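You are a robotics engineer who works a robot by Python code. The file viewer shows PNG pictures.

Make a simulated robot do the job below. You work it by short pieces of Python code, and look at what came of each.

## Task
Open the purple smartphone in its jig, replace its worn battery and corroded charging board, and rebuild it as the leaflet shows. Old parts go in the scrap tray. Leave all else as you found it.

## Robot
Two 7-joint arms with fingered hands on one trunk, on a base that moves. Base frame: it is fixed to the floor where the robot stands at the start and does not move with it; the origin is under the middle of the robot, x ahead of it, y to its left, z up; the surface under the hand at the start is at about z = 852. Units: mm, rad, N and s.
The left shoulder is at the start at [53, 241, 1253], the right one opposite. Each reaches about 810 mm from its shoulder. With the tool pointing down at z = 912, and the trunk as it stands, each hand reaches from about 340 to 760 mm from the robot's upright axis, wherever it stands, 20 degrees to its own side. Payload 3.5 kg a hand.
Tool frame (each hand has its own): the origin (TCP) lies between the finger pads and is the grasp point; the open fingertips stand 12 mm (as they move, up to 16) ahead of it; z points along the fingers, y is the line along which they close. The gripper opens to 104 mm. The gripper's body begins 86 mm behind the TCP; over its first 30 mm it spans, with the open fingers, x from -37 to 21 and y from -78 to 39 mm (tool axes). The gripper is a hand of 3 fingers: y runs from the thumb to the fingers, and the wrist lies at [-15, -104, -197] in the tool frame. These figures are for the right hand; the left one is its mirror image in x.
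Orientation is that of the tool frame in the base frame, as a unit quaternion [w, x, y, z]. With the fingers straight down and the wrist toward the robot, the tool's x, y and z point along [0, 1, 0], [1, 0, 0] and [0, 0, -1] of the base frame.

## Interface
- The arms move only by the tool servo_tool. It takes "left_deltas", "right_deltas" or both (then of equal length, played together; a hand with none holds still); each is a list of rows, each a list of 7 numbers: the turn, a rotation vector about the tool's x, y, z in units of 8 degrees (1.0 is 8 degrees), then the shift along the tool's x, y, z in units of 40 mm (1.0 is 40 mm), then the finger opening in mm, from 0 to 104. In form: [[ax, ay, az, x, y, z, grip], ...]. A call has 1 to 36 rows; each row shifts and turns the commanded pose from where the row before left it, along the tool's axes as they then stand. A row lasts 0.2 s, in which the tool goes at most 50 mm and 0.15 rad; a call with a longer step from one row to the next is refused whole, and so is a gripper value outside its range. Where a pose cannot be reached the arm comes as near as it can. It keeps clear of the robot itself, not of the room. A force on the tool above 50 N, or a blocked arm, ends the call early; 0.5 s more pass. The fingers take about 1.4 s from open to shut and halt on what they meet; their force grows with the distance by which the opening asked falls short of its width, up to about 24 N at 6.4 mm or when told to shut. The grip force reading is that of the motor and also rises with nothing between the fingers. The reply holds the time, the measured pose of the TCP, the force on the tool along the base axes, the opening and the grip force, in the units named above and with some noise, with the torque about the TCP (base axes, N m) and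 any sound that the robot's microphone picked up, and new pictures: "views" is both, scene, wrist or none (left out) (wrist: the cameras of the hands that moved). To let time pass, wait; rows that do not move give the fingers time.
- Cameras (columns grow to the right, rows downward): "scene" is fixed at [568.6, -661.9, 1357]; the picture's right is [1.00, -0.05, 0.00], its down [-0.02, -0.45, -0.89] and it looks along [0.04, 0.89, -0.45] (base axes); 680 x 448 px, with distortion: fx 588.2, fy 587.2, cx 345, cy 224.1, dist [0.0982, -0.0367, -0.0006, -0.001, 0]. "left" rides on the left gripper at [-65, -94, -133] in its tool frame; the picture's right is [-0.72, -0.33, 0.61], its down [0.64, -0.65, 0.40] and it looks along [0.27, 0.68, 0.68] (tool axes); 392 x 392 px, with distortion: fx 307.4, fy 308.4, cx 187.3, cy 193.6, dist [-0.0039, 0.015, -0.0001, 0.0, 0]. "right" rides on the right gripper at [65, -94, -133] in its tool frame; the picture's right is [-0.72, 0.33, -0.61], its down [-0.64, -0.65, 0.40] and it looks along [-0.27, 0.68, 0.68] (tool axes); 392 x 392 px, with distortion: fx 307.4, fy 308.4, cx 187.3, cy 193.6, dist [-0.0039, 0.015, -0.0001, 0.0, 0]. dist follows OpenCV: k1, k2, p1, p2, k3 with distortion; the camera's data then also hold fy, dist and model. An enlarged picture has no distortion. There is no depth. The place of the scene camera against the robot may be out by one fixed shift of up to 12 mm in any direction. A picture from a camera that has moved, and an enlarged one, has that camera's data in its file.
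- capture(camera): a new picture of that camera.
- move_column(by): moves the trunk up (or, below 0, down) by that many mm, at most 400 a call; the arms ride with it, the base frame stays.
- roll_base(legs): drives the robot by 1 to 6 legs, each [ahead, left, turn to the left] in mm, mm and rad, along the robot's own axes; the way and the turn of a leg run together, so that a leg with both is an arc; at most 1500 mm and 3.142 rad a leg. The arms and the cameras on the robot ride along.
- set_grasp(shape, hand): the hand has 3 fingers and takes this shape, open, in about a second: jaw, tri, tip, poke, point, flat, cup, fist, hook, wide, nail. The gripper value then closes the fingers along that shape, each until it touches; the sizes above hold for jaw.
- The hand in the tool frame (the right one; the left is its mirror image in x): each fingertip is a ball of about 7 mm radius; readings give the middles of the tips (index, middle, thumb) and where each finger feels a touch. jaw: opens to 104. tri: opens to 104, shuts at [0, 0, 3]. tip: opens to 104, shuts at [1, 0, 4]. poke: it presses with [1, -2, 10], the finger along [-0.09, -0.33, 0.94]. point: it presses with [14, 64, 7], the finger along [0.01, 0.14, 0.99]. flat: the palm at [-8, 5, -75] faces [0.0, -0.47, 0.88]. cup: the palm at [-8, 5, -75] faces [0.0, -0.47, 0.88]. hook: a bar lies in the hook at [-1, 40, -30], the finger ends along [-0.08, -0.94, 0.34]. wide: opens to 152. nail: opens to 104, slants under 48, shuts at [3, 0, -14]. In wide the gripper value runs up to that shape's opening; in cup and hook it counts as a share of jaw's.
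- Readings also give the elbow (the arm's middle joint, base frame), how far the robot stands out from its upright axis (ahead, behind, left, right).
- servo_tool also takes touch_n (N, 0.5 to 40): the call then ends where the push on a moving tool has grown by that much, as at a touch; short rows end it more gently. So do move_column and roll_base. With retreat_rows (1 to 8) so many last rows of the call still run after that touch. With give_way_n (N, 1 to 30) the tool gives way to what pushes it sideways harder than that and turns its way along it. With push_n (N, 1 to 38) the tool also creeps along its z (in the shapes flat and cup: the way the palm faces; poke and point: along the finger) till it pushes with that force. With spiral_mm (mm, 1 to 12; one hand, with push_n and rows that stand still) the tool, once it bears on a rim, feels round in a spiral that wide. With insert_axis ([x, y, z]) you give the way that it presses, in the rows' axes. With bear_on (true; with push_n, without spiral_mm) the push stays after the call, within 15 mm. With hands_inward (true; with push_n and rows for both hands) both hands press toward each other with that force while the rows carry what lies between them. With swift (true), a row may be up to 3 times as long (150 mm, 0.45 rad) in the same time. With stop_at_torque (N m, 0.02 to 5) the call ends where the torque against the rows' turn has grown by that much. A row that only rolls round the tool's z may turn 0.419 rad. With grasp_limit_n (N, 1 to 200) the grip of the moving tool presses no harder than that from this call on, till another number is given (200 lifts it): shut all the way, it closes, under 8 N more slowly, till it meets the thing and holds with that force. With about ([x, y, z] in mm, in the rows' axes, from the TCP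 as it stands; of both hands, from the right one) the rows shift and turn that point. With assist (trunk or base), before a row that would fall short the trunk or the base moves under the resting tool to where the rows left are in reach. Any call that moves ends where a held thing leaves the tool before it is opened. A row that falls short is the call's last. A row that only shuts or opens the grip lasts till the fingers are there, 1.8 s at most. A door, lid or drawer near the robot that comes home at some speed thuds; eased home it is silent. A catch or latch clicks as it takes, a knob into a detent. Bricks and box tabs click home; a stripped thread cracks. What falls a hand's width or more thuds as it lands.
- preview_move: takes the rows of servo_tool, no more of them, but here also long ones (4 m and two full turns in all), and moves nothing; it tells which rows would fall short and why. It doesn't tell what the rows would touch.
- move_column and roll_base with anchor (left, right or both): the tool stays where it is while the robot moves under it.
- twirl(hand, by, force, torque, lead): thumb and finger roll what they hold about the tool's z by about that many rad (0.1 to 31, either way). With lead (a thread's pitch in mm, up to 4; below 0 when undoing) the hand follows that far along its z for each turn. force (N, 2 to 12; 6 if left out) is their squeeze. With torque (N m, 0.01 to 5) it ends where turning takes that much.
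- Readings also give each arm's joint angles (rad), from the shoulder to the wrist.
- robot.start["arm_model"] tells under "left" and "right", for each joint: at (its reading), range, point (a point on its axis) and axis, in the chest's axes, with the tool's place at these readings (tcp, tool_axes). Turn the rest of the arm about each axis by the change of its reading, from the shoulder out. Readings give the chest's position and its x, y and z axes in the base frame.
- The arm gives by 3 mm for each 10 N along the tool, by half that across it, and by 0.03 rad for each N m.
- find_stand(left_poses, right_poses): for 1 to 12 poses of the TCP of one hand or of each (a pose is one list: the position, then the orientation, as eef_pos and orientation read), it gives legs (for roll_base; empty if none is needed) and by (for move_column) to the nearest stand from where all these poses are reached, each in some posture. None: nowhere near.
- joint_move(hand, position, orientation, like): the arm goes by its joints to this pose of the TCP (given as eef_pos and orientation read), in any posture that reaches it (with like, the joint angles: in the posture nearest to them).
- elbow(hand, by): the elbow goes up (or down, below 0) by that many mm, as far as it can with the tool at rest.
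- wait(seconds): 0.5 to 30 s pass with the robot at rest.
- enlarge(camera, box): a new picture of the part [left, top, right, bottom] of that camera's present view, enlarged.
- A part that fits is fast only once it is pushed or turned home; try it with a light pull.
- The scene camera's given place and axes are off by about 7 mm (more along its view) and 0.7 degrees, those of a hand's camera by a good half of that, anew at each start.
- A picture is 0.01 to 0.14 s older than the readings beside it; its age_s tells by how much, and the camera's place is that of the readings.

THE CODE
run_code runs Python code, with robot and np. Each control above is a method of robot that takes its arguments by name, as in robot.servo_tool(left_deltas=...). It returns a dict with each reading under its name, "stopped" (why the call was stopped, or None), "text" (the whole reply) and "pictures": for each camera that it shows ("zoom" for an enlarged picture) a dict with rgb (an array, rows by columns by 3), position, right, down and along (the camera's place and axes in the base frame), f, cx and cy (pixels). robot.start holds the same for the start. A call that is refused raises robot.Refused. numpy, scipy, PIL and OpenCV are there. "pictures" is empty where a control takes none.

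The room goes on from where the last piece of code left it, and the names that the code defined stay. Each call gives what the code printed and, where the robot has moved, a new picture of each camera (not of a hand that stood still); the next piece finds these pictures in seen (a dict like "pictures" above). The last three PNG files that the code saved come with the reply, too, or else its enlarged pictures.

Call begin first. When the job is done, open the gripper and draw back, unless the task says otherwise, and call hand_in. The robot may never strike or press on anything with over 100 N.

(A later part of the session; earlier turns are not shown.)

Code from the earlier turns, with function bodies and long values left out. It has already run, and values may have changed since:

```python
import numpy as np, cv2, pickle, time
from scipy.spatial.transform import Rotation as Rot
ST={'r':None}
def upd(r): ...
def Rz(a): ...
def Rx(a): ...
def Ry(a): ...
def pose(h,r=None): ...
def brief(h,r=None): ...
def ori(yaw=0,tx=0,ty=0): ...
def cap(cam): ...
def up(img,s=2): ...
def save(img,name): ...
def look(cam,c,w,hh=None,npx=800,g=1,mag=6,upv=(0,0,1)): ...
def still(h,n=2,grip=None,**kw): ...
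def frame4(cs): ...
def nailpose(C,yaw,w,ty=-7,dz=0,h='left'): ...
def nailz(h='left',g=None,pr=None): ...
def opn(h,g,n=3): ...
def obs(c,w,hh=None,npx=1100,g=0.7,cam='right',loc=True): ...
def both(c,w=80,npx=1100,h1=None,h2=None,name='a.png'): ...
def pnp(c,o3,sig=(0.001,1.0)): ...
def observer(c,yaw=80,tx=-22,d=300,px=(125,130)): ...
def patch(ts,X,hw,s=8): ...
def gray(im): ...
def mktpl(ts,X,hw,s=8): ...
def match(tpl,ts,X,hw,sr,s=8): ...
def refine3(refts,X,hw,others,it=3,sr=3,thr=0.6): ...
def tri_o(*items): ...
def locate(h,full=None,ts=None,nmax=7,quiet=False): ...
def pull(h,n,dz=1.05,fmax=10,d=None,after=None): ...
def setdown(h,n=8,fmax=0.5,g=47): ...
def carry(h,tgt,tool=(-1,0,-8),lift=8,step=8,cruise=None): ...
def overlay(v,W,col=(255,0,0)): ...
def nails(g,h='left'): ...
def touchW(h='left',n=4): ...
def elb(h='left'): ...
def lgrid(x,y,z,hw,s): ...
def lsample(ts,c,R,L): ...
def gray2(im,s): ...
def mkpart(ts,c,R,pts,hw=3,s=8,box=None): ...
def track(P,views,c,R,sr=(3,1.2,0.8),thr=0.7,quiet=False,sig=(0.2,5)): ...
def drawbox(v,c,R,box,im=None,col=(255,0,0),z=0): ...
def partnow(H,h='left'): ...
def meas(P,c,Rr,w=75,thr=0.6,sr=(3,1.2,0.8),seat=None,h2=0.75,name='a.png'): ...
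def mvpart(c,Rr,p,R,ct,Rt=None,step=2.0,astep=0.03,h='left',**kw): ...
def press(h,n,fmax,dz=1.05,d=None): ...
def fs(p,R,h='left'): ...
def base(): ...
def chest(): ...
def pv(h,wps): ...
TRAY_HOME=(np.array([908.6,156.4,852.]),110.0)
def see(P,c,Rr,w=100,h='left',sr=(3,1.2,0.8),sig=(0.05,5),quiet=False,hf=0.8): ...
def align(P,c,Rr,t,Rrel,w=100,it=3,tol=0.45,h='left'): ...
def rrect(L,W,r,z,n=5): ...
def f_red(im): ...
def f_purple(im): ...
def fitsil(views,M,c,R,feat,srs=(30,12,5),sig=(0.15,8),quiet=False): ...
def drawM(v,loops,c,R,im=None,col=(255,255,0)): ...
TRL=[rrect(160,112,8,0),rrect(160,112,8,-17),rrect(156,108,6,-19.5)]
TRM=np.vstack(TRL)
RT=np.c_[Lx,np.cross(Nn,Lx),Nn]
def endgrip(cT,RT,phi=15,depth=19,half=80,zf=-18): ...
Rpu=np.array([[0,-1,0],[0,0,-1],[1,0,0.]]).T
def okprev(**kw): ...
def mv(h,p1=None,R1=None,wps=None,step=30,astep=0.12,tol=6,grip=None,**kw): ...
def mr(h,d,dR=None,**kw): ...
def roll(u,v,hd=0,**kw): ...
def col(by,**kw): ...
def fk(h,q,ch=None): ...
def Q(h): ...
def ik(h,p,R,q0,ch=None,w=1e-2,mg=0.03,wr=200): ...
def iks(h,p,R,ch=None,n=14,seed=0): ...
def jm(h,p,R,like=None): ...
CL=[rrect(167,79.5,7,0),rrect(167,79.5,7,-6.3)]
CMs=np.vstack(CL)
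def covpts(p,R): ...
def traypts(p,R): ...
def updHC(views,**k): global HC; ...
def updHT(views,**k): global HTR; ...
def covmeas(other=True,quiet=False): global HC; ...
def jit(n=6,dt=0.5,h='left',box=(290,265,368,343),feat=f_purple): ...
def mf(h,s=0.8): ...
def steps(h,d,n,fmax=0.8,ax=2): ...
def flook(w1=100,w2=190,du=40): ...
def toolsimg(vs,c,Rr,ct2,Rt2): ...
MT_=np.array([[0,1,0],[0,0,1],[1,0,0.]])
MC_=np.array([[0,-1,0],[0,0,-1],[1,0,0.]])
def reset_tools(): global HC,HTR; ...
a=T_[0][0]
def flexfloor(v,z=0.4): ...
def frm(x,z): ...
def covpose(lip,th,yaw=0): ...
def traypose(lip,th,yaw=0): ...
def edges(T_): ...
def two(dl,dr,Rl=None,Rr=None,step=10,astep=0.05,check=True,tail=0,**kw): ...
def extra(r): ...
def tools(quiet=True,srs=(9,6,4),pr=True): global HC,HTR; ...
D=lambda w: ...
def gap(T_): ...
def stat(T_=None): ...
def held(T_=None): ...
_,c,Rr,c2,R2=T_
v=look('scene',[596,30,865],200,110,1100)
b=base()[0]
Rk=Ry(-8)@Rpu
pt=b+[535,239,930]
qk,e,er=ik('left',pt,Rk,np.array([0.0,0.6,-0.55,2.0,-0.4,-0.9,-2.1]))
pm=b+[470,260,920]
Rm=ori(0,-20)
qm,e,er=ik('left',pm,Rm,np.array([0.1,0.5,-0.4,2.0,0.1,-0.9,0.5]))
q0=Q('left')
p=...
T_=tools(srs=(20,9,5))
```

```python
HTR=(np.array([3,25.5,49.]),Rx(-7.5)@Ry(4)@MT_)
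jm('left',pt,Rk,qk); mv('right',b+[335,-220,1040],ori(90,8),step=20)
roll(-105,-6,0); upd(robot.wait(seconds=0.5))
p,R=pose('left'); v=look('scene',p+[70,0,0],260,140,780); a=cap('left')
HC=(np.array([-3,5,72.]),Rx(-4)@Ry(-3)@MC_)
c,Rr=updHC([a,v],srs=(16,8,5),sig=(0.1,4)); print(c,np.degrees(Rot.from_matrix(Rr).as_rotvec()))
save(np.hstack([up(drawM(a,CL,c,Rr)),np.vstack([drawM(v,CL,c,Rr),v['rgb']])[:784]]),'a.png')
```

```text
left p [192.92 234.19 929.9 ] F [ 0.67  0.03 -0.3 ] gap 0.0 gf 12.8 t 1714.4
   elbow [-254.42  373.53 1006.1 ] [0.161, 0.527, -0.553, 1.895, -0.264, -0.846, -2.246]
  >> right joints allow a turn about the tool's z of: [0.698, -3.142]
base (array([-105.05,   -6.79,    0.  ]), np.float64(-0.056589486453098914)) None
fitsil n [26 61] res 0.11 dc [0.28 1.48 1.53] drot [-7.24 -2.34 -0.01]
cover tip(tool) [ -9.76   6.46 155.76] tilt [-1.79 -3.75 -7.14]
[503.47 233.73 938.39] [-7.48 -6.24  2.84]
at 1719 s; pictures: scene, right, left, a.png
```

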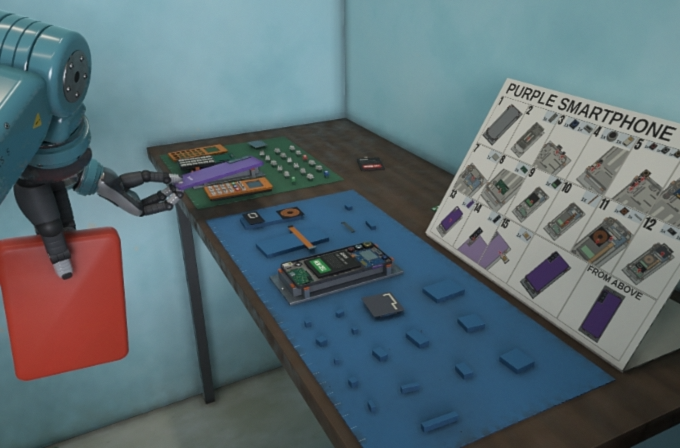

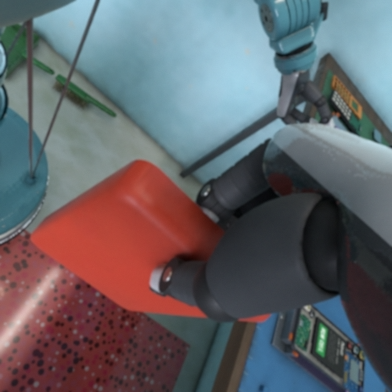

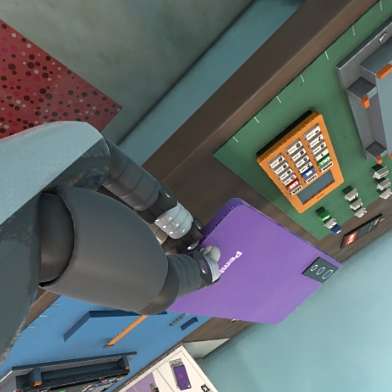

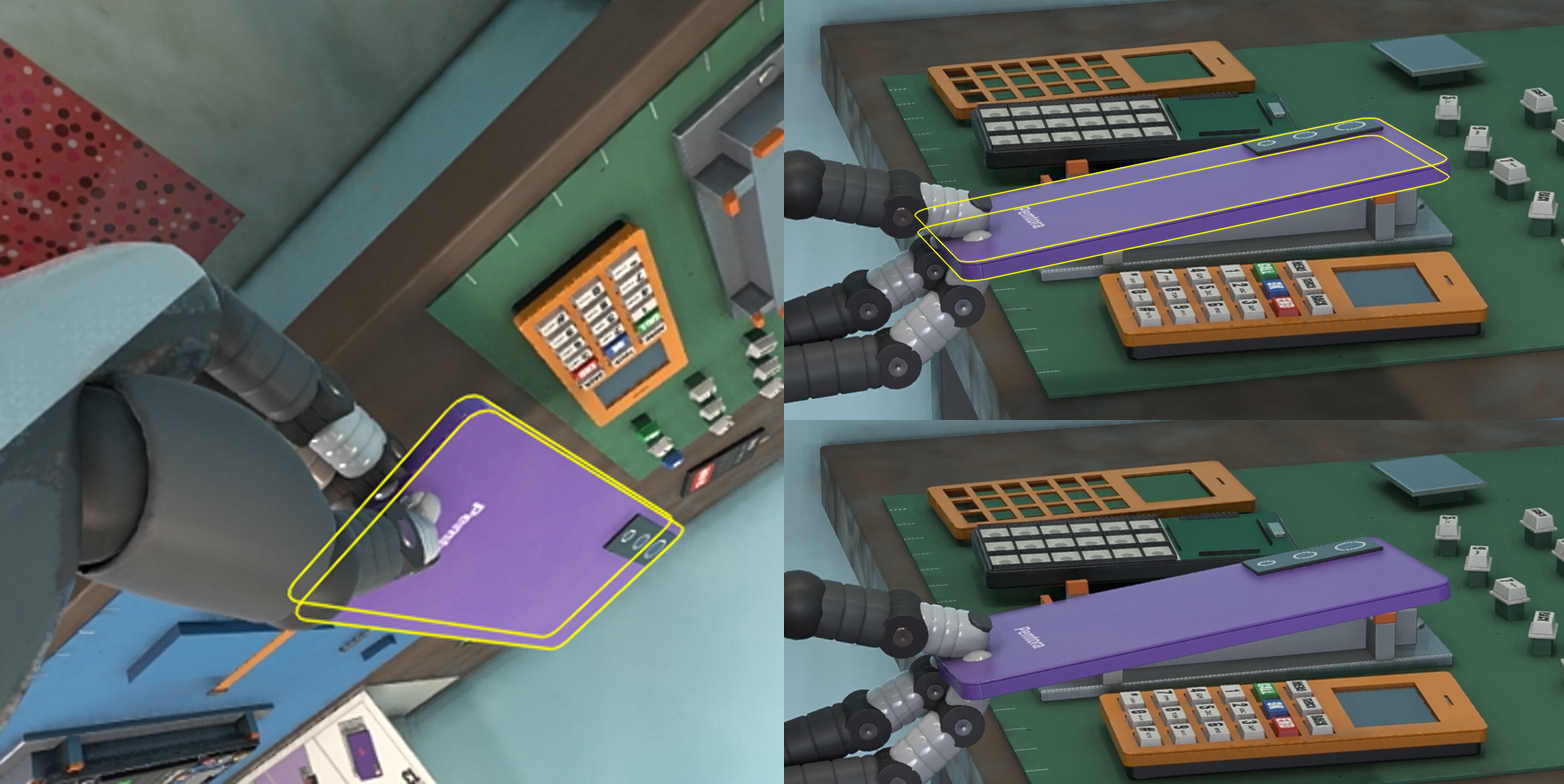

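```python
def covto(c,Rp,**k):
    R=Rp@HC[1].T; return mv('left',np.array(c,float)-R@HC[0],R,**k)
def covsee():
    p,R=pose('left'); v=look('scene',p+[70,0,0],260,140,780); a=cap('left'); c,Rr=updHC([a,v],srs=(12,7,5),sig=(0.1,4),quiet=True); print('cover',c,np.degrees(Rot.from_matrix(Rr).as_rotvec()))
    save(np.hstack([up(drawM(a,CL,c,Rr)),np.vstack([drawM(v,CL,c,Rr),v['rgb']])[:784]]),'a.png'); return c,Rr
covto([503,233,874],Ry(1),step=10,astep=0.04); upd(robot.wait(seconds=0.5)); c,Rr=covsee()
covto([503,233,863],Ry(1),step=4,astep=0.03); upd(robot.wait(seconds=0.5)); c,Rr=covsee(); f0=mf('left')
steps('left',[0,0,-1.1],4,0.4); c,Rr=covsee()
```

```text
>> left joints allow a turn about the tool's z of: [2.793, -6.109]
cover tip(tool) [ -8.78   3.64 156.  ] tilt [-1.57 -3.5  -6.96]
cover [502.84 233.02 873.01] [0.06 1.06 0.06]
  >> left joints allow a turn about the tool's z of: [2.443, -2.793]
cover tip(tool) [-11.56   4.89 156.67] tilt [-1.64 -4.08 -6.89]
cover [503.11 234.26 863.38] [0.1  0.98 0.53]
[430.39 234.07 863.3 ] [-0.16  0.16  0.13]
[429.5  234.03 861.9 ] [0.05 0.09 0.21]
[430.25 234.24 861.  ] [-0.3   0.07  0.3 ]
[429.12 233.44 858.8 ] [ 0.17 -0.07 -0.11]
cover tip(tool) [-10.8    1.36 157.14] tilt [-0.76 -3.51 -6.91]
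cover [503.14 234.28 860.06] [ 0.05  0.15 -0.23]
at 1728 s; pictures: scene, left, a.png
```

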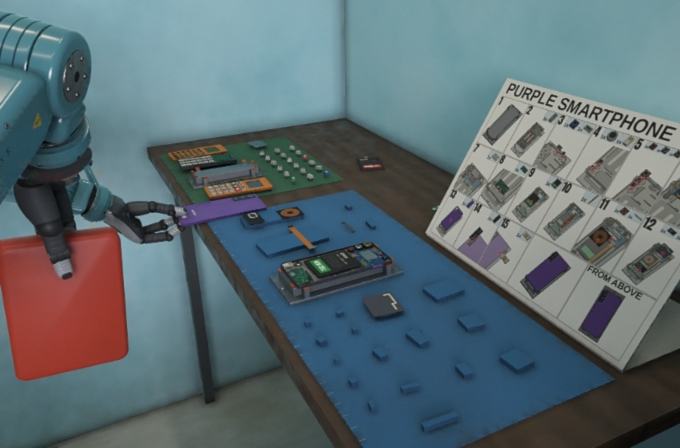

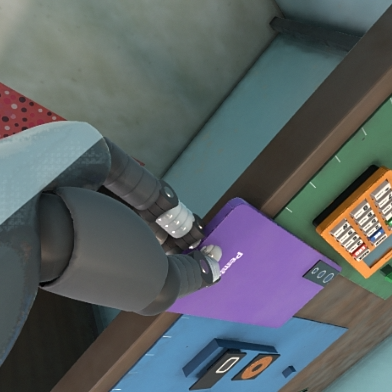

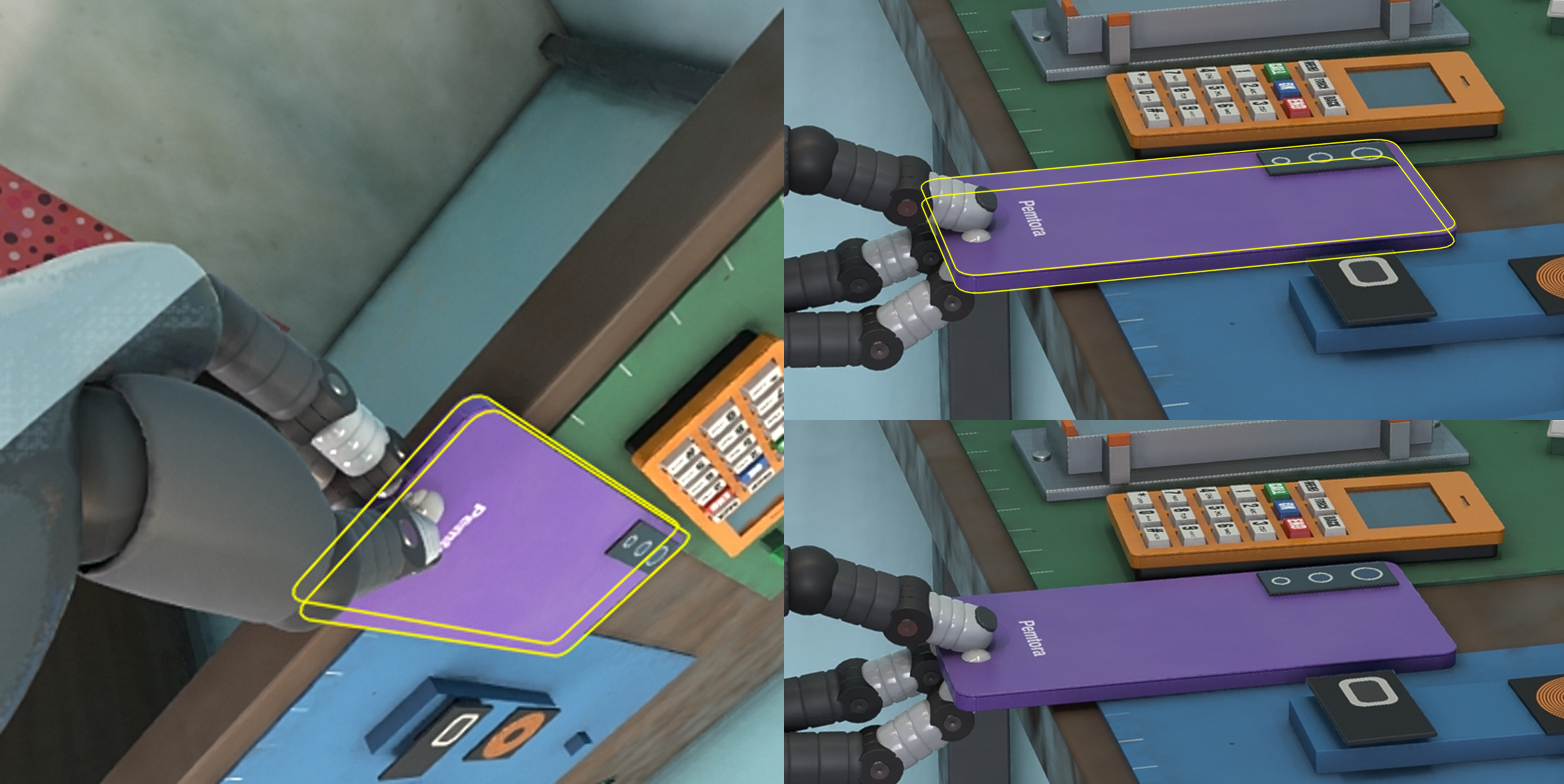

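```python
still('left',2,grip=0,grasp_limit_n=4); still('left',3,grip=8); opn('left',40); 
v=look('scene',[500,233,860],260,140,780); 
mr('left',[-50,0,0],step=10); upd(robot.wait(seconds=0.5))
v2=look('scene',[500,233,860],260,140,780); a=cap('left')
cC,RC,n=fitsil([a,v2],CMs,c,np.eye(3),f_purple,srs=(12,7,5)); print(cC,np.degrees(Rot.from_matrix(RC).as_rotvec()))
save(np.hstack([up(drawM(a,CL,cC,RC)),np.vstack([v['rgb'],drawM(v2,CL,cC,RC)])[:784]]),'a.png')
```

```text
>> left joints allow a turn about the tool's z of: [2.443, -6.283]
fitsil n [21 77] res 0.25 dc [ 0.47 -0.37  0.01] drot [-0.02 -0.25 -0.36]
[503.61 233.91 860.07] [-0.02 -0.25 -0.36]
at 1734 s; pictures: scene, left, a.png
```

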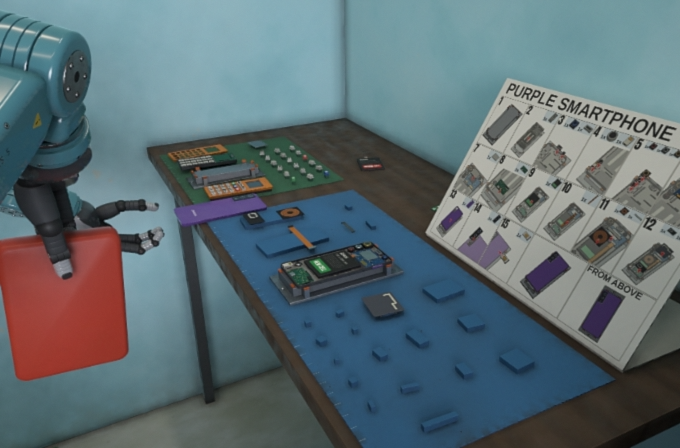

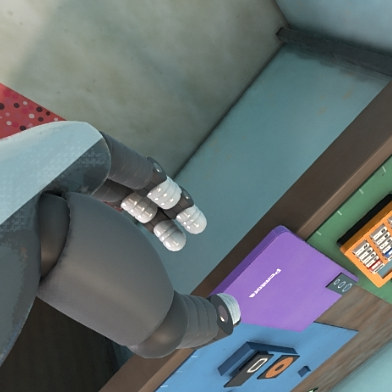

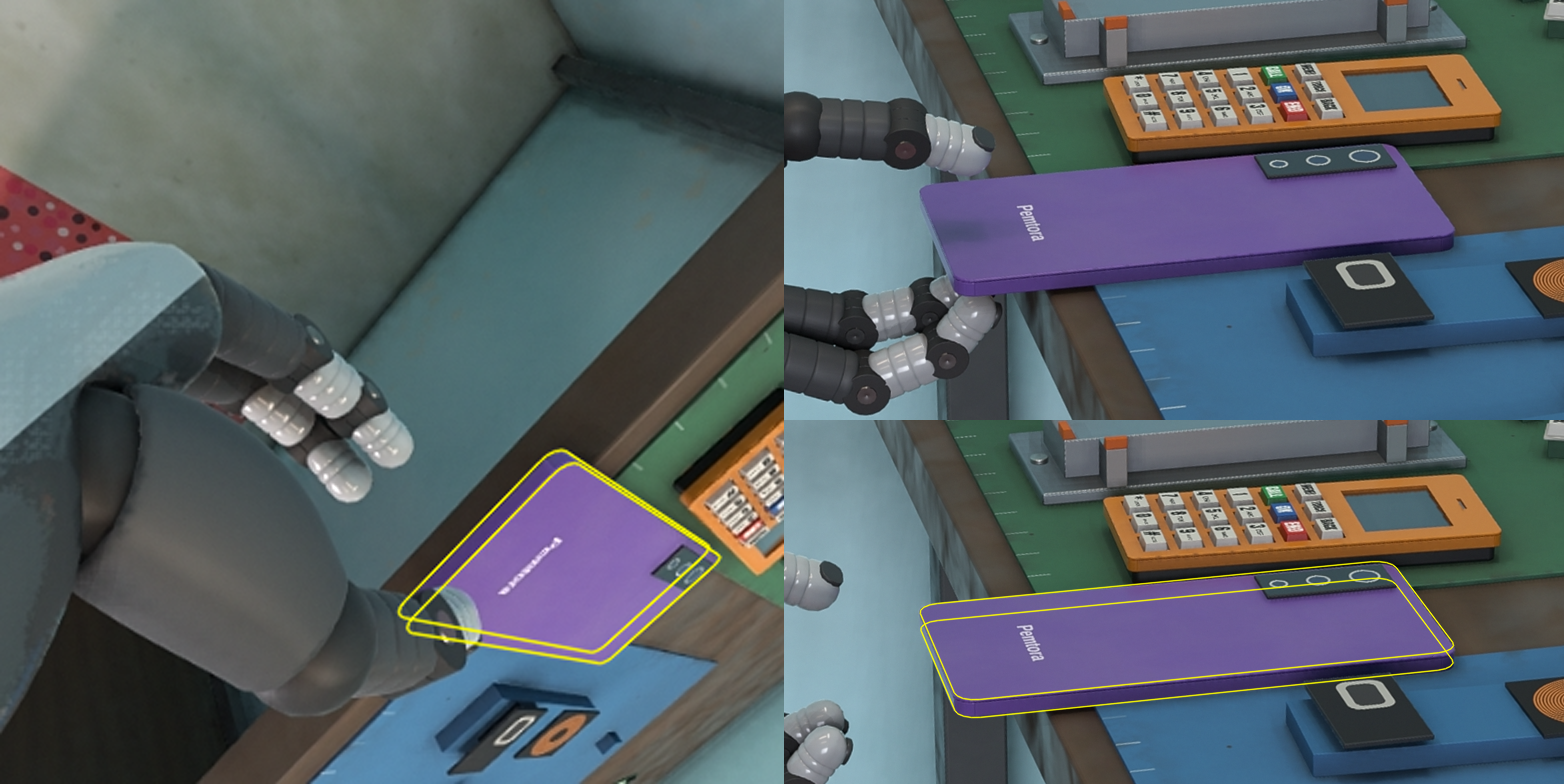

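```python
def extra(r):
    import re
    ls=[l for l in r['text'].split('\n') if not re.match(r'^((left|right) joints allow|stops so far|time_s|(left|right)_(eef_pos|orientation|ft_force|moment|finger_gap|finger_force|shape|fingertips|joint angles|elbow|mean force|touch)|trunk travel|robot x|stands out|chest )',l)]
    if ls: print('  >>',' | '.join(ls))
mv('left',wps=[([340,233,870],Rk),([340,233,990],Rk)],step=25)
pm=np.array([370,230,1100.]); Rm=ori(0,-10); qm,e,er=ik('left',pm,Rm,np.array([0.7,0.7,-0.6,2.3,0.4,-1.5,1.1])); print(qm,e)
jm('left',pm,Rm,qm)
b=base()[0]
cT2=np.array([700,-20,985.]); Rh=RT@HTR[1].T; ph=cT2-Rh@HTR[0]; print(ph)
off=np.array([170,-50,0])-b
mv('right',ph-off+[0,0,60],Rh,step=20,astep=0.08); elb('right')
roll(170,-50,0); brief('left'); brief('right'); elb('left'); elb('right')
s=cap('scene'); save(up(s['rgb']),'a.png')
```

```text
[ 0.87  0.87 -0.61  2.29  0.65 -1.64  0.9 ] 3.120599387038292e-05
left p [ 370.24  228.47 1100.3 ] F [-0.5   0.12 -0.3 ] gap 40.0 gf 0.1 t 1739.7
   elbow [ 105.91  450.62 1139.4 ] [0.853, 0.862, -0.595, 2.293, 0.648, -1.651, 0.888]
[699.37 -75.32 985.04]
   elbow [ 149.94 -288.37 1051.9 ] [0.744, 0.168, -0.288, 1.023, 2.033, -1.344, -1.564]
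base (array([165.33, -47.71,   0.  ]), np.float64(0.11529785208615095)) None
left p [ 644.07  188.63 1099.6 ] F [-0.19 -0.9  -0.2 ] gap 40.0 gf 0.1 t 1745.8
right p [ 699.75  -73.23 1043.7 ] F [-0.34  0.7   0.1 ] gap 0.0 gf 14.8 t 1745.8
   elbow [ 377.08  410.22 1138.6 ] [0.852, 0.86, -0.595, 2.293, 0.646, -1.653, 0.888]
   elbow [ 419.62 -329.86 1050.4 ] [0.744, 0.168, -0.288, 1.023, 2.032, -1.342, -1.562]
at 1746 s; pictures: scene, right, left, a.png
```

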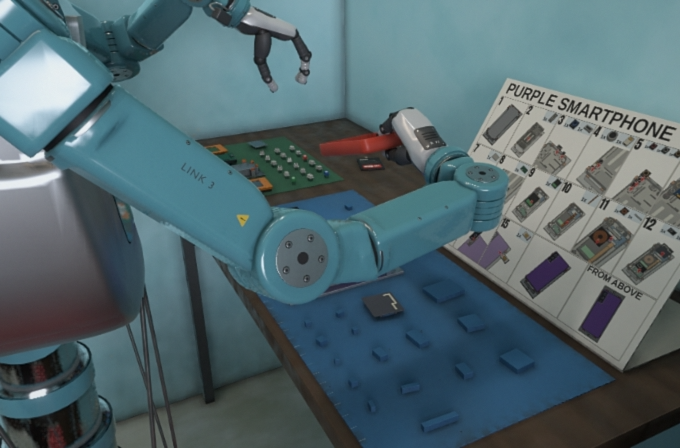

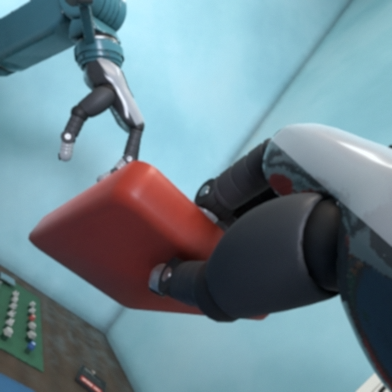

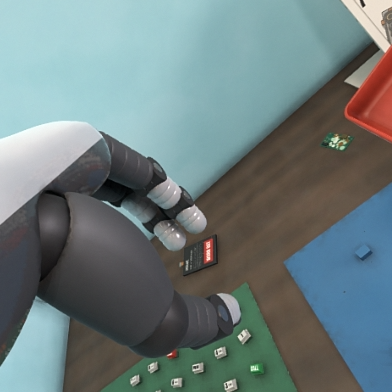

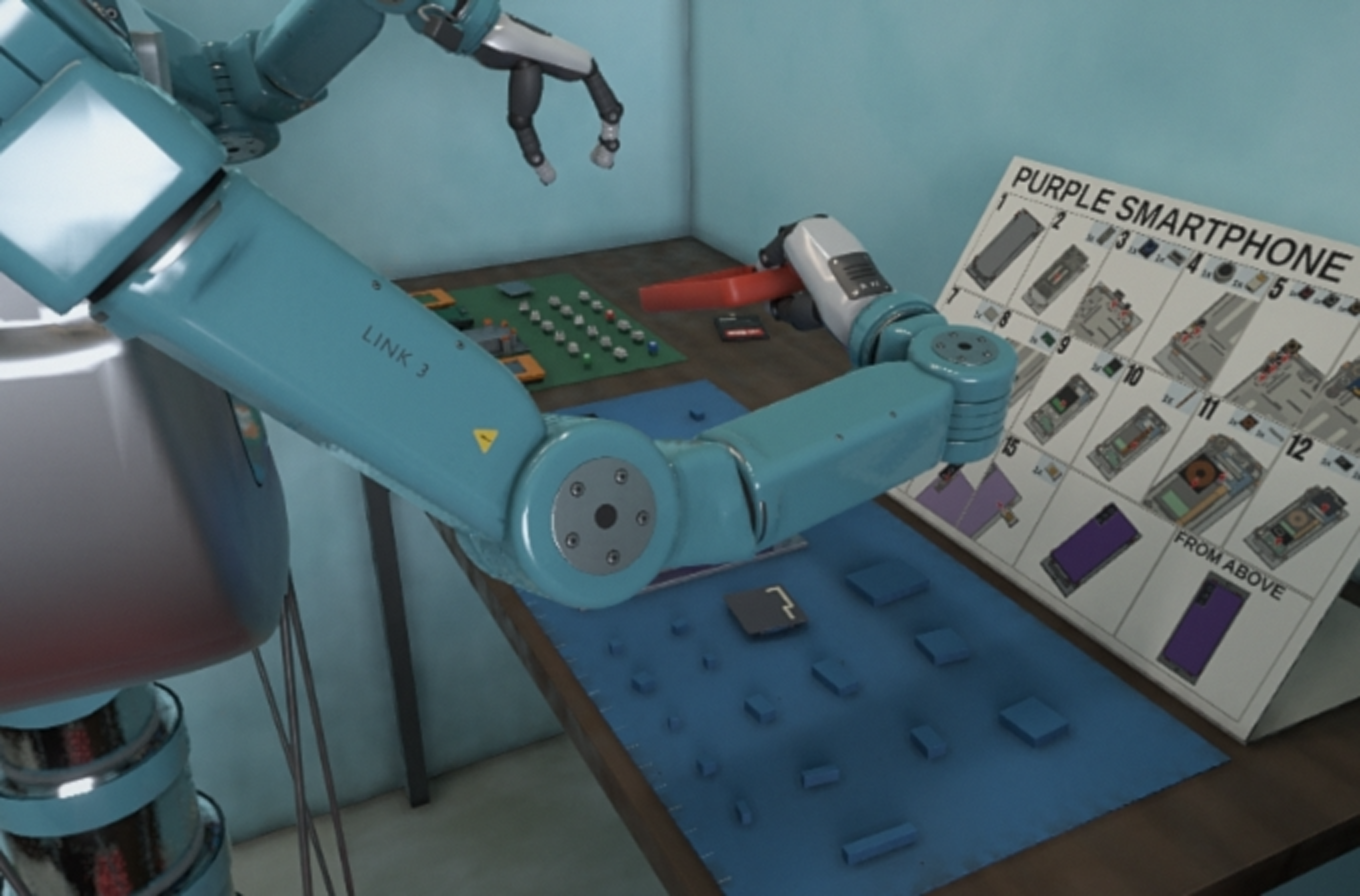

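```python
mr('right',[-10,0,-55],step=15); elb('right'); opn('left',24)
p,R=pose('right'); ct,Rt_=p+R@HTR[0],R@HTR[1]
def wallgrip(ct,Rt_,dz=-5): 
    return ct+Rt_@[3,55,dz],np.c_[Rt_[:,0],-Rt_[:,1],-Rt_[:,2]]
pw,Rw=wallgrip(ct,Rt_); print(pw,Rw,np.linalg.det(Rw))
mv('left',wps=[(pw+[0,90,90],Rw),(pw+Rt_[:,2]*45,Rw)],step=20,astep=0.08); elb('left'); upd(robot.wait(seconds=0.5))
a=cap('left'); bb=cap('right'); ct,Rt_=updHT([a,bb],srs=(24,10,5),sig=(0.1,5)); print(ct,Rt_)
save(np.hstack([up(drawM(a,TRL,ct,Rt_)),up(drawM(bb,TRL,ct,Rt_))]),'a.png')
```

```text
elbow [ 417.09 -321.14 1044.7 ] [0.714, 0.133, -0.274, 0.862, 2.028, -1.407, -1.733]
[635.18 -16.03 983.69] [[-0.    1.   -0.  ]
 [ 0.94 -0.   -0.34]
 [-0.34 -0.   -0.94]] 1.0000000000000004
   elbow [ 414.84  291.38 1067.8 ] [0.785, 0.412, -0.794, 2.091, 0.489, -1.581, 1.141]
fitsil n [30 18] res 0.38 dc [-4.83  1.33  1.81] drot [ 2.9  -0.31  5.12]
tray tip(tool) [ 20.04  41.84 126.81] tilt [-10.44   8.57  -2.51]
[685.41 -15.72 991.05] [[-0.08 -1.   -0.03]
 [ 0.95 -0.09  0.29]
 [-0.29 -0.    0.96]]
at 1752 s; pictures: scene, right, left, a.png
```

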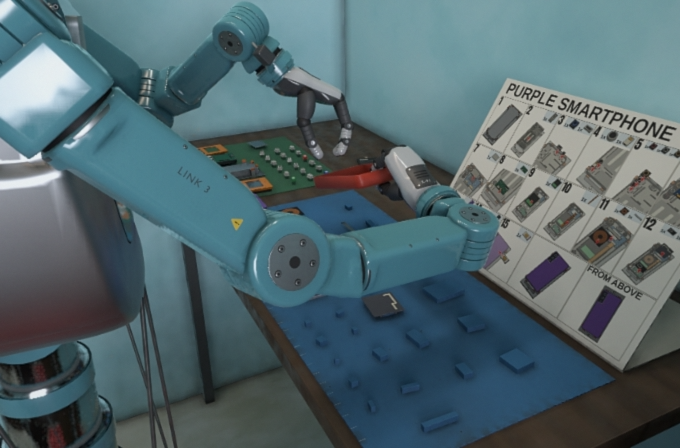

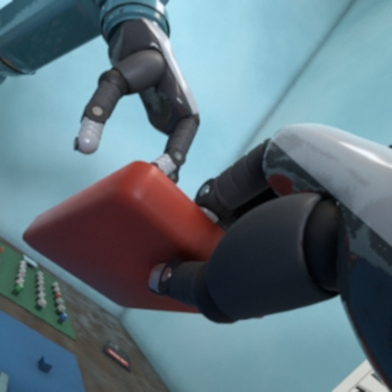

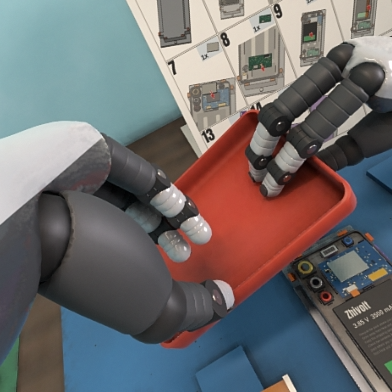

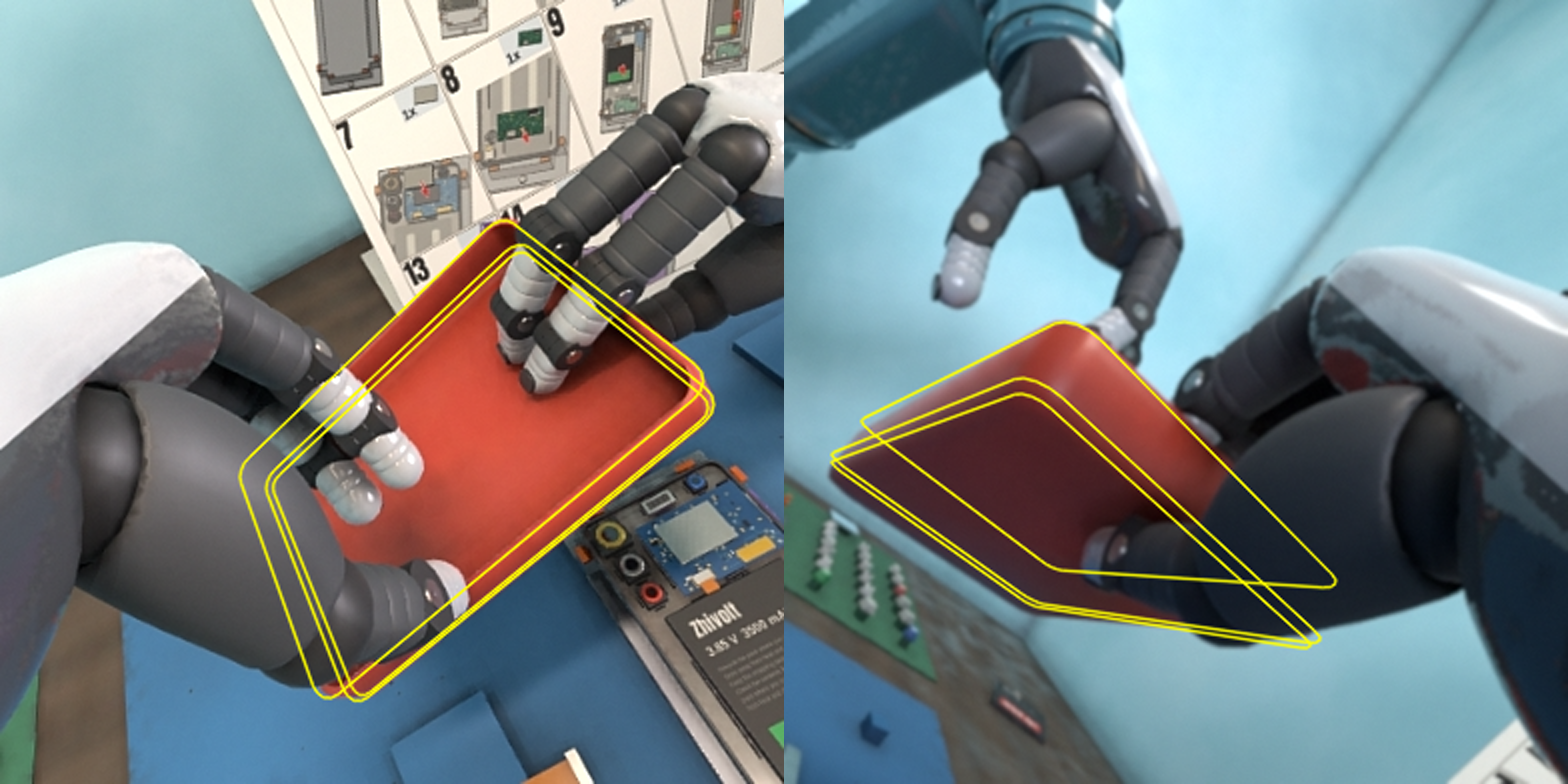

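```python
ct,Rt_=updHT([a,bb],srs=(10,6,4),sig=(0.1,5))
pw,Rw=wallgrip(ct,Rt_,-5.5)
mv('left',pw+Rt_[:,2]*22,Rw,step=10,astep=0.05); mv('left',pw,Rw,step=5,touch_n=2)
a=cap('left'); bb=cap('right'); ct,Rt_=updHT([a,bb],srs=(10,6,4),sig=(0.1,3)); p,R=pose('left'); print('tips in tray',(p+np.array(ST['r']['left_fingertips'])@R.T-ct)@Rt_)
still('left',2,grip=10); still('left',4,grip=0,grasp_limit_n=16); brief('left'); brief('right'); print(ST['r'].get('left_touch'))
a=cap('left'); bb=cap('right'); ct,Rt_=updHT([a,bb],srs=(10,6,4),sig=(0.1,3)); p,R=pose('left'); print('tips in tray',(p+np.array(ST['r']['left_fingertips'])@R.T-ct)@Rt_)
save(np.hstack([up(drawM(a,TRL,ct,Rt_)),up(drawM(bb,TRL,ct,Rt_))]),'a.png')
```

```text
fitsil n [30 18] res 0.39 dc [-0.01  0.01  0.01] drot [0.01 0.01 0.01]
tray tip(tool) [ 20.07  41.85 126.8 ] tilt [-10.44   8.59  -2.51]
fitsil n [30 18] res 0.2 dc [ 1.24  0.74 -0.25] drot [-0.86  1.61 -3.14]
tray tip(tool) [ 15.42  41.09 128.28] tilt [-9.57  6.31  0.18]
tips in tray [[ -5.28  38.55 -10.63]
 [ 11.35  38.22 -11.2 ]
 [ -1.78  76.65 -10.96]]
left p [629.47 -19.47 985.2 ] F [ 1.58 -0.24  0.39] gap 1.9 gf 15.8 t 1757.4
right p [688.43 -70.85 988.5 ] F [-1.79  0.47 -0.87] gap 0.0 gf 15.1 t 1757.4
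[[-5.9, 3.5, 5.4], [11.3, 3.5, 3.4], [-1.2, 1.1, 2.0]]
fitsil n [31 20] res 0.24 dc [ 0.42 -3.99 -0.99] drot [-0.01 -0.35  1.85]
tray tip(tool) [ 17.07  38.24 124.97] tilt [-9.55  7.88 -0.86]
tips in tray [[-3.   47.96 -8.13]
 [14.69 47.65 -7.18]
 [ 3.36 61.5  -6.31]]
at 1757 s; pictures: scene, left, a.png
```

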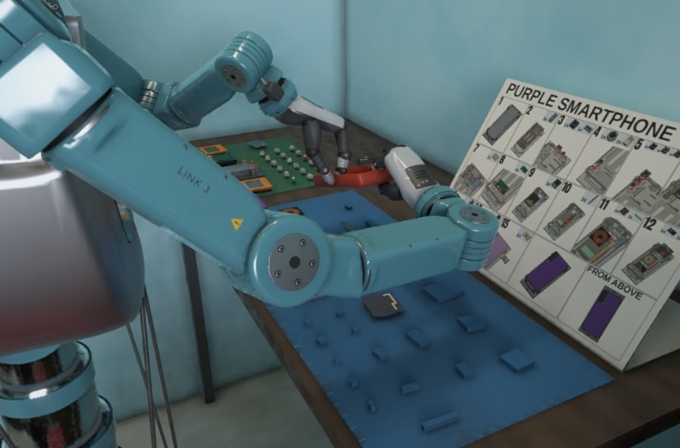

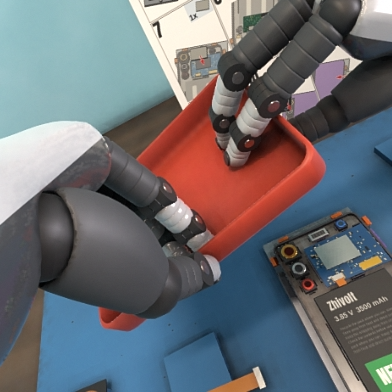

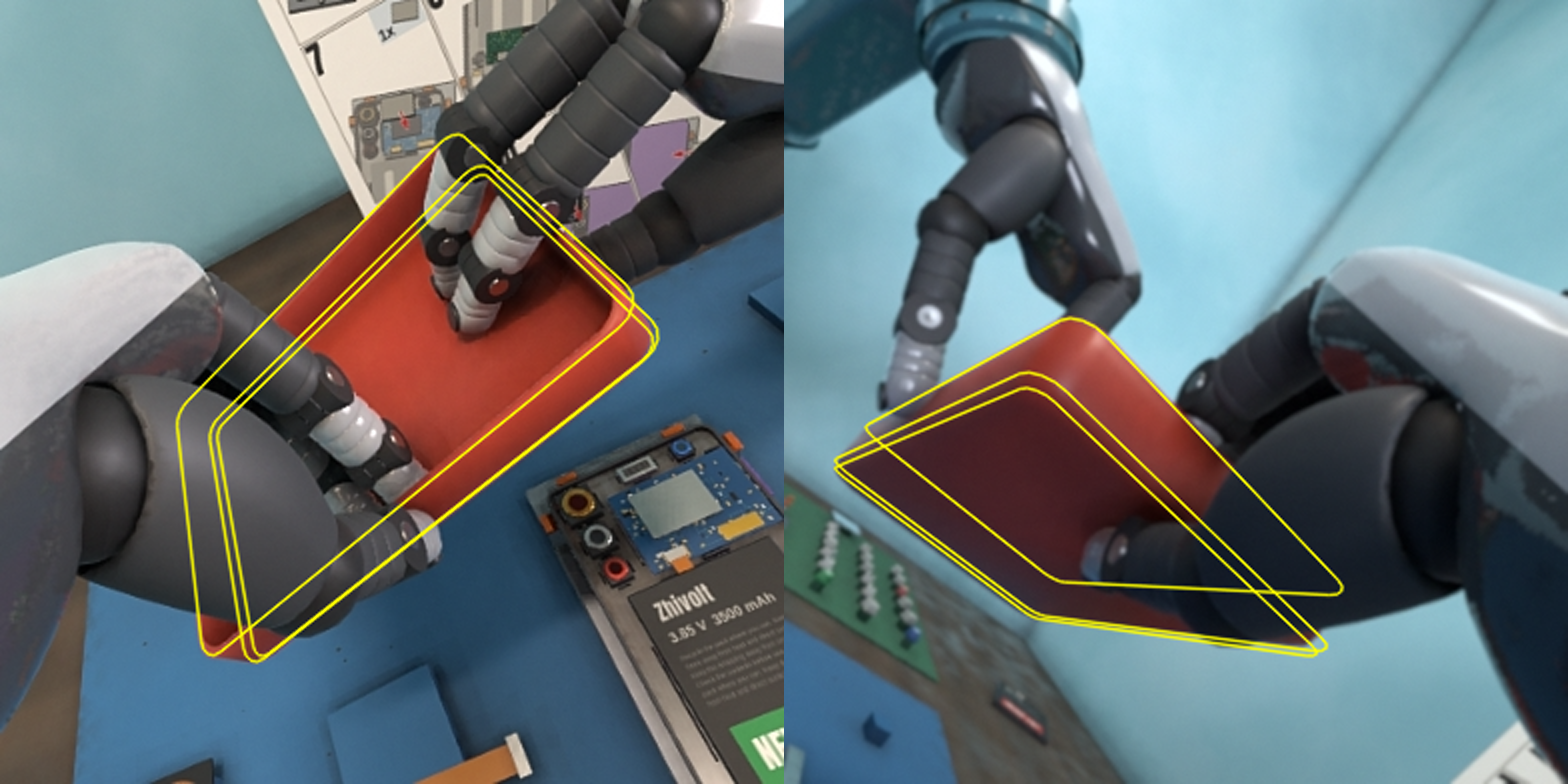

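```python
still('right',2,grip=0,grasp_limit_n=5); still('right',3,grip=14); brief('left'); opn('right',56)
a=cap('left'); bb=cap('right'); ct,Rt_,n=fitsil([a,bb],TRM,ct,Rt_,f_red,srs=(24,10,5),sig=(0.15,6))
p,R=pose('right'); print('right tips in tray',(p+np.array(ST['r']['right_fingertips'])@R.T-ct)@Rt_)
mr('right',-70*Rt_[:,0],step=10,touch_n=3); upd(robot.wait(seconds=0.5))
a=cap('left'); bb=cap('right'); ct,Rt_,n=fitsil([a,bb],TRM,ct,Rt_,f_red,srs=(16,8,5),sig=(0.15,6))
p,R=pose('left'); HT=(R.T@(ct-p),R.T@Rt_); print(HT); print(TRAY_HOME)
save(np.hstack([up(drawM(a,TRL,ct,Rt_)),up(drawM(bb,TRL,ct,Rt_))]),'a.png')
```

```text
left p [627.47 -19.99 984.6 ] F [0.72 0.   0.12] gap 1.5 gf 16.0 t 1760.1
fitsil n [24 19] res 0.57 dc [-1.43 -0.33 -0.66] drot [ 3.15 -4.1   0.29]
right tips in tray [[-39.75   1.16  19.84]
 [-41.98 -15.87  18.77]
 [-57.07   2.49 -50.27]]
fitsil n [22 17] res 0.22 dc [-0.43 -4.9  -2.63] drot [-4.8   7.06 -6.65]
(array([-7.58, 56.05,  1.01]), array([[ 0.99,  0.11,  0.04],
       [ 0.1 , -0.99,  0.11],
       [ 0.05, -0.1 , -0.99]]))
(array([908.6, 156.4, 852. ]), 110.0)
at 1765 s; pictures: scene, right, a.png
```

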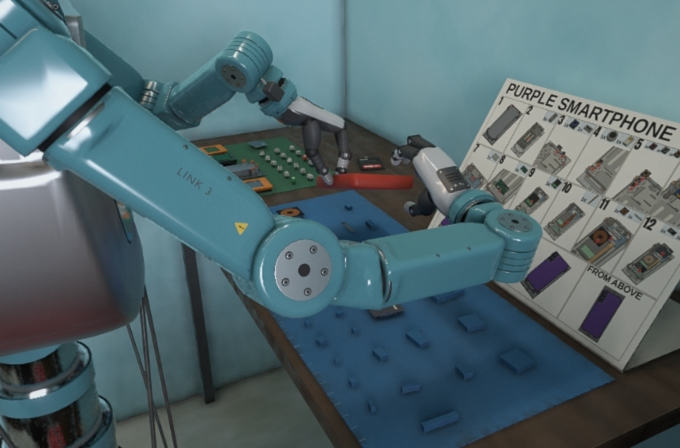

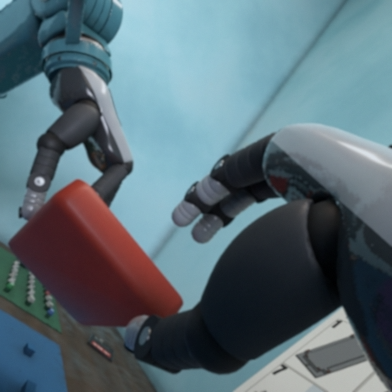

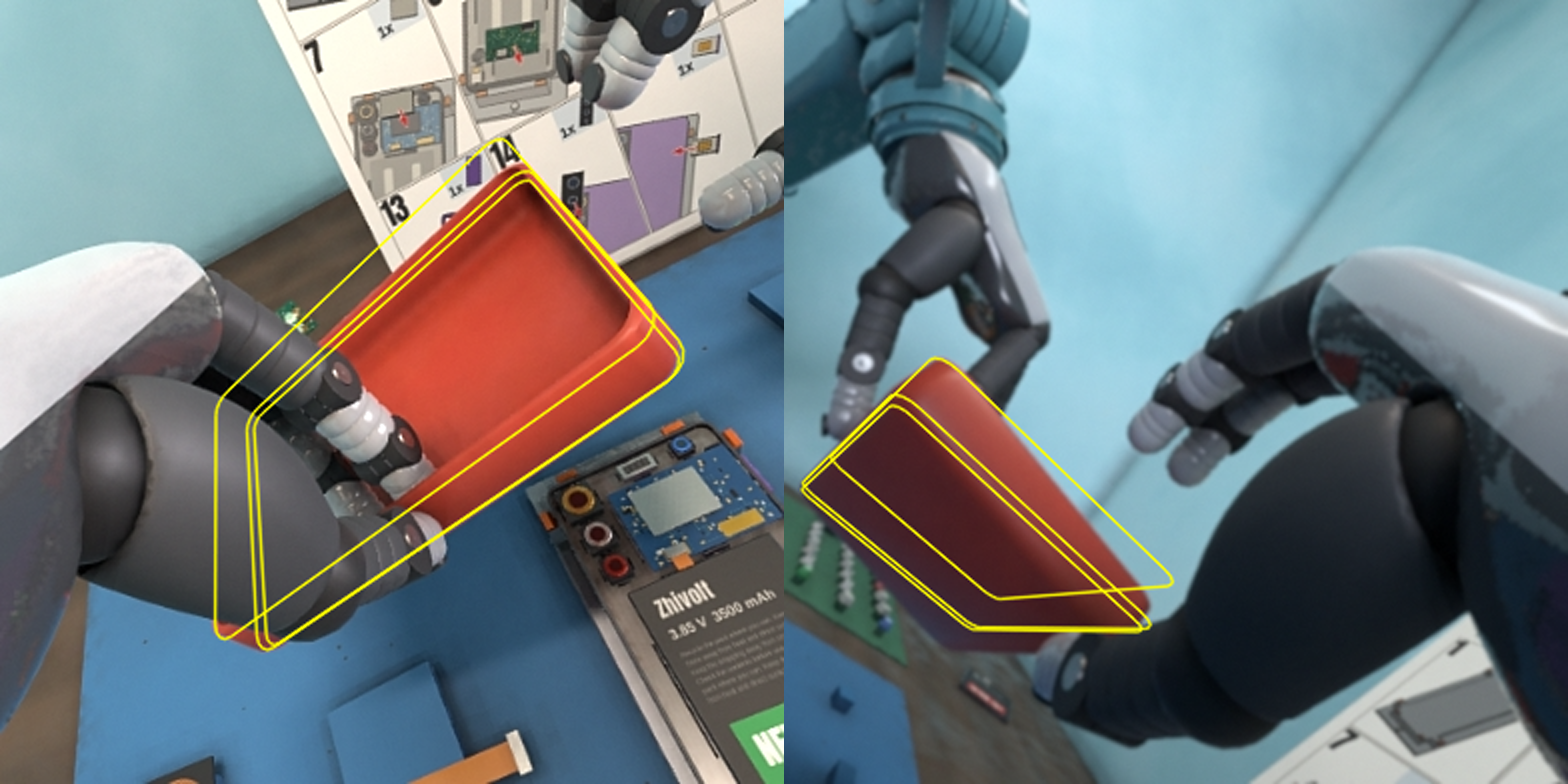

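```python
def updHTL(views,**k):
    global HT
    p,R=pose('left'); c,Rr,n=fitsil(views,TRM,p+R@HT[0],R@HT[1],f_red,**k); HT=(R.T@(c-p),R.T@Rr); print('tray',c,'tilt',np.degrees(np.arccos(Rr[2,2])),'n',Rr[:,2],'yaw',np.degrees(np.arctan2(Rr[1,0],Rr[0,0]))); return c,Rr
ct,Rt_=updHTL([a,bb],srs=(34,14,6),sig=(0.2,6))
mv('right',[560,-230,1120],ori(70,-10),step=25); elb('right')
def trayto(c,Rp,**k):
    R=Rp@HT[1].T; return mv('left',np.array(c,float)-R@HT[0],R,**k)
trayto([740,80,1020],Rz(100),step=15,astep=0.06); col(-80); roll(188,-45,0); elb('left')
trayto([900,156.4,915],Rz(110),step=15,astep=0.06); elb('left'); upd(robot.wait(seconds=0.5))
a=cap('left'); v=look('scene',[900,156,890],260,200,784); ct,Rt_=updHTL([a,v],srs=(20,10,5),sig=(0.1,5))
save(np.hstack([up(drawM(a,TRL,ct,Rt_)),np.pad(drawM(v,TRL,ct,Rt_),((0,784-v['rgb'].shape[0]),(0,0),(0,0)))]),'a.png')
```

```text
fitsil n [31 18] res 0.18 dc [ 0.53 -2.11 -5.42] drot [ 0.2   6.63 -2.37]
tray [684.46 -24.78 980.16] tilt 22.636384099553048 n [0.2  0.33 0.92] yaw 88.89657498015652
   elbow [ 358.32 -526.91 1142.6 ] [0.764, 0.929, -0.356, 2.18, 1.609, -1.4, -0.278]
chest [ 215.93  -50.63 1192.1 ] None [-286.0, 468.0]
base (array([185.72, -48.27,   0.  ]), np.float64(0.1725936315992307)) None
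   elbow [416.56 211.02 930.8 ] [0.62, 0.11, -0.648, 2.051, -0.333, -1.817, 0.754]
   elbow [483.13 222.05 987.6 ] [0.904, 0.148, -0.593, 1.419, -0.201, -1.497, 0.916]
fitsil n [37 25] res 0.14 dc [ -6.39 -12.31   8.94] drot [ 0.95 -6.66 -6.94]
tray [893.31 144.64 923.9 ] tilt 6.852192078819701 n [-0.12 -0.01  0.99] yaw 102.77124405021821
at 1775 s; pictures: scene, right, left, a.png
```

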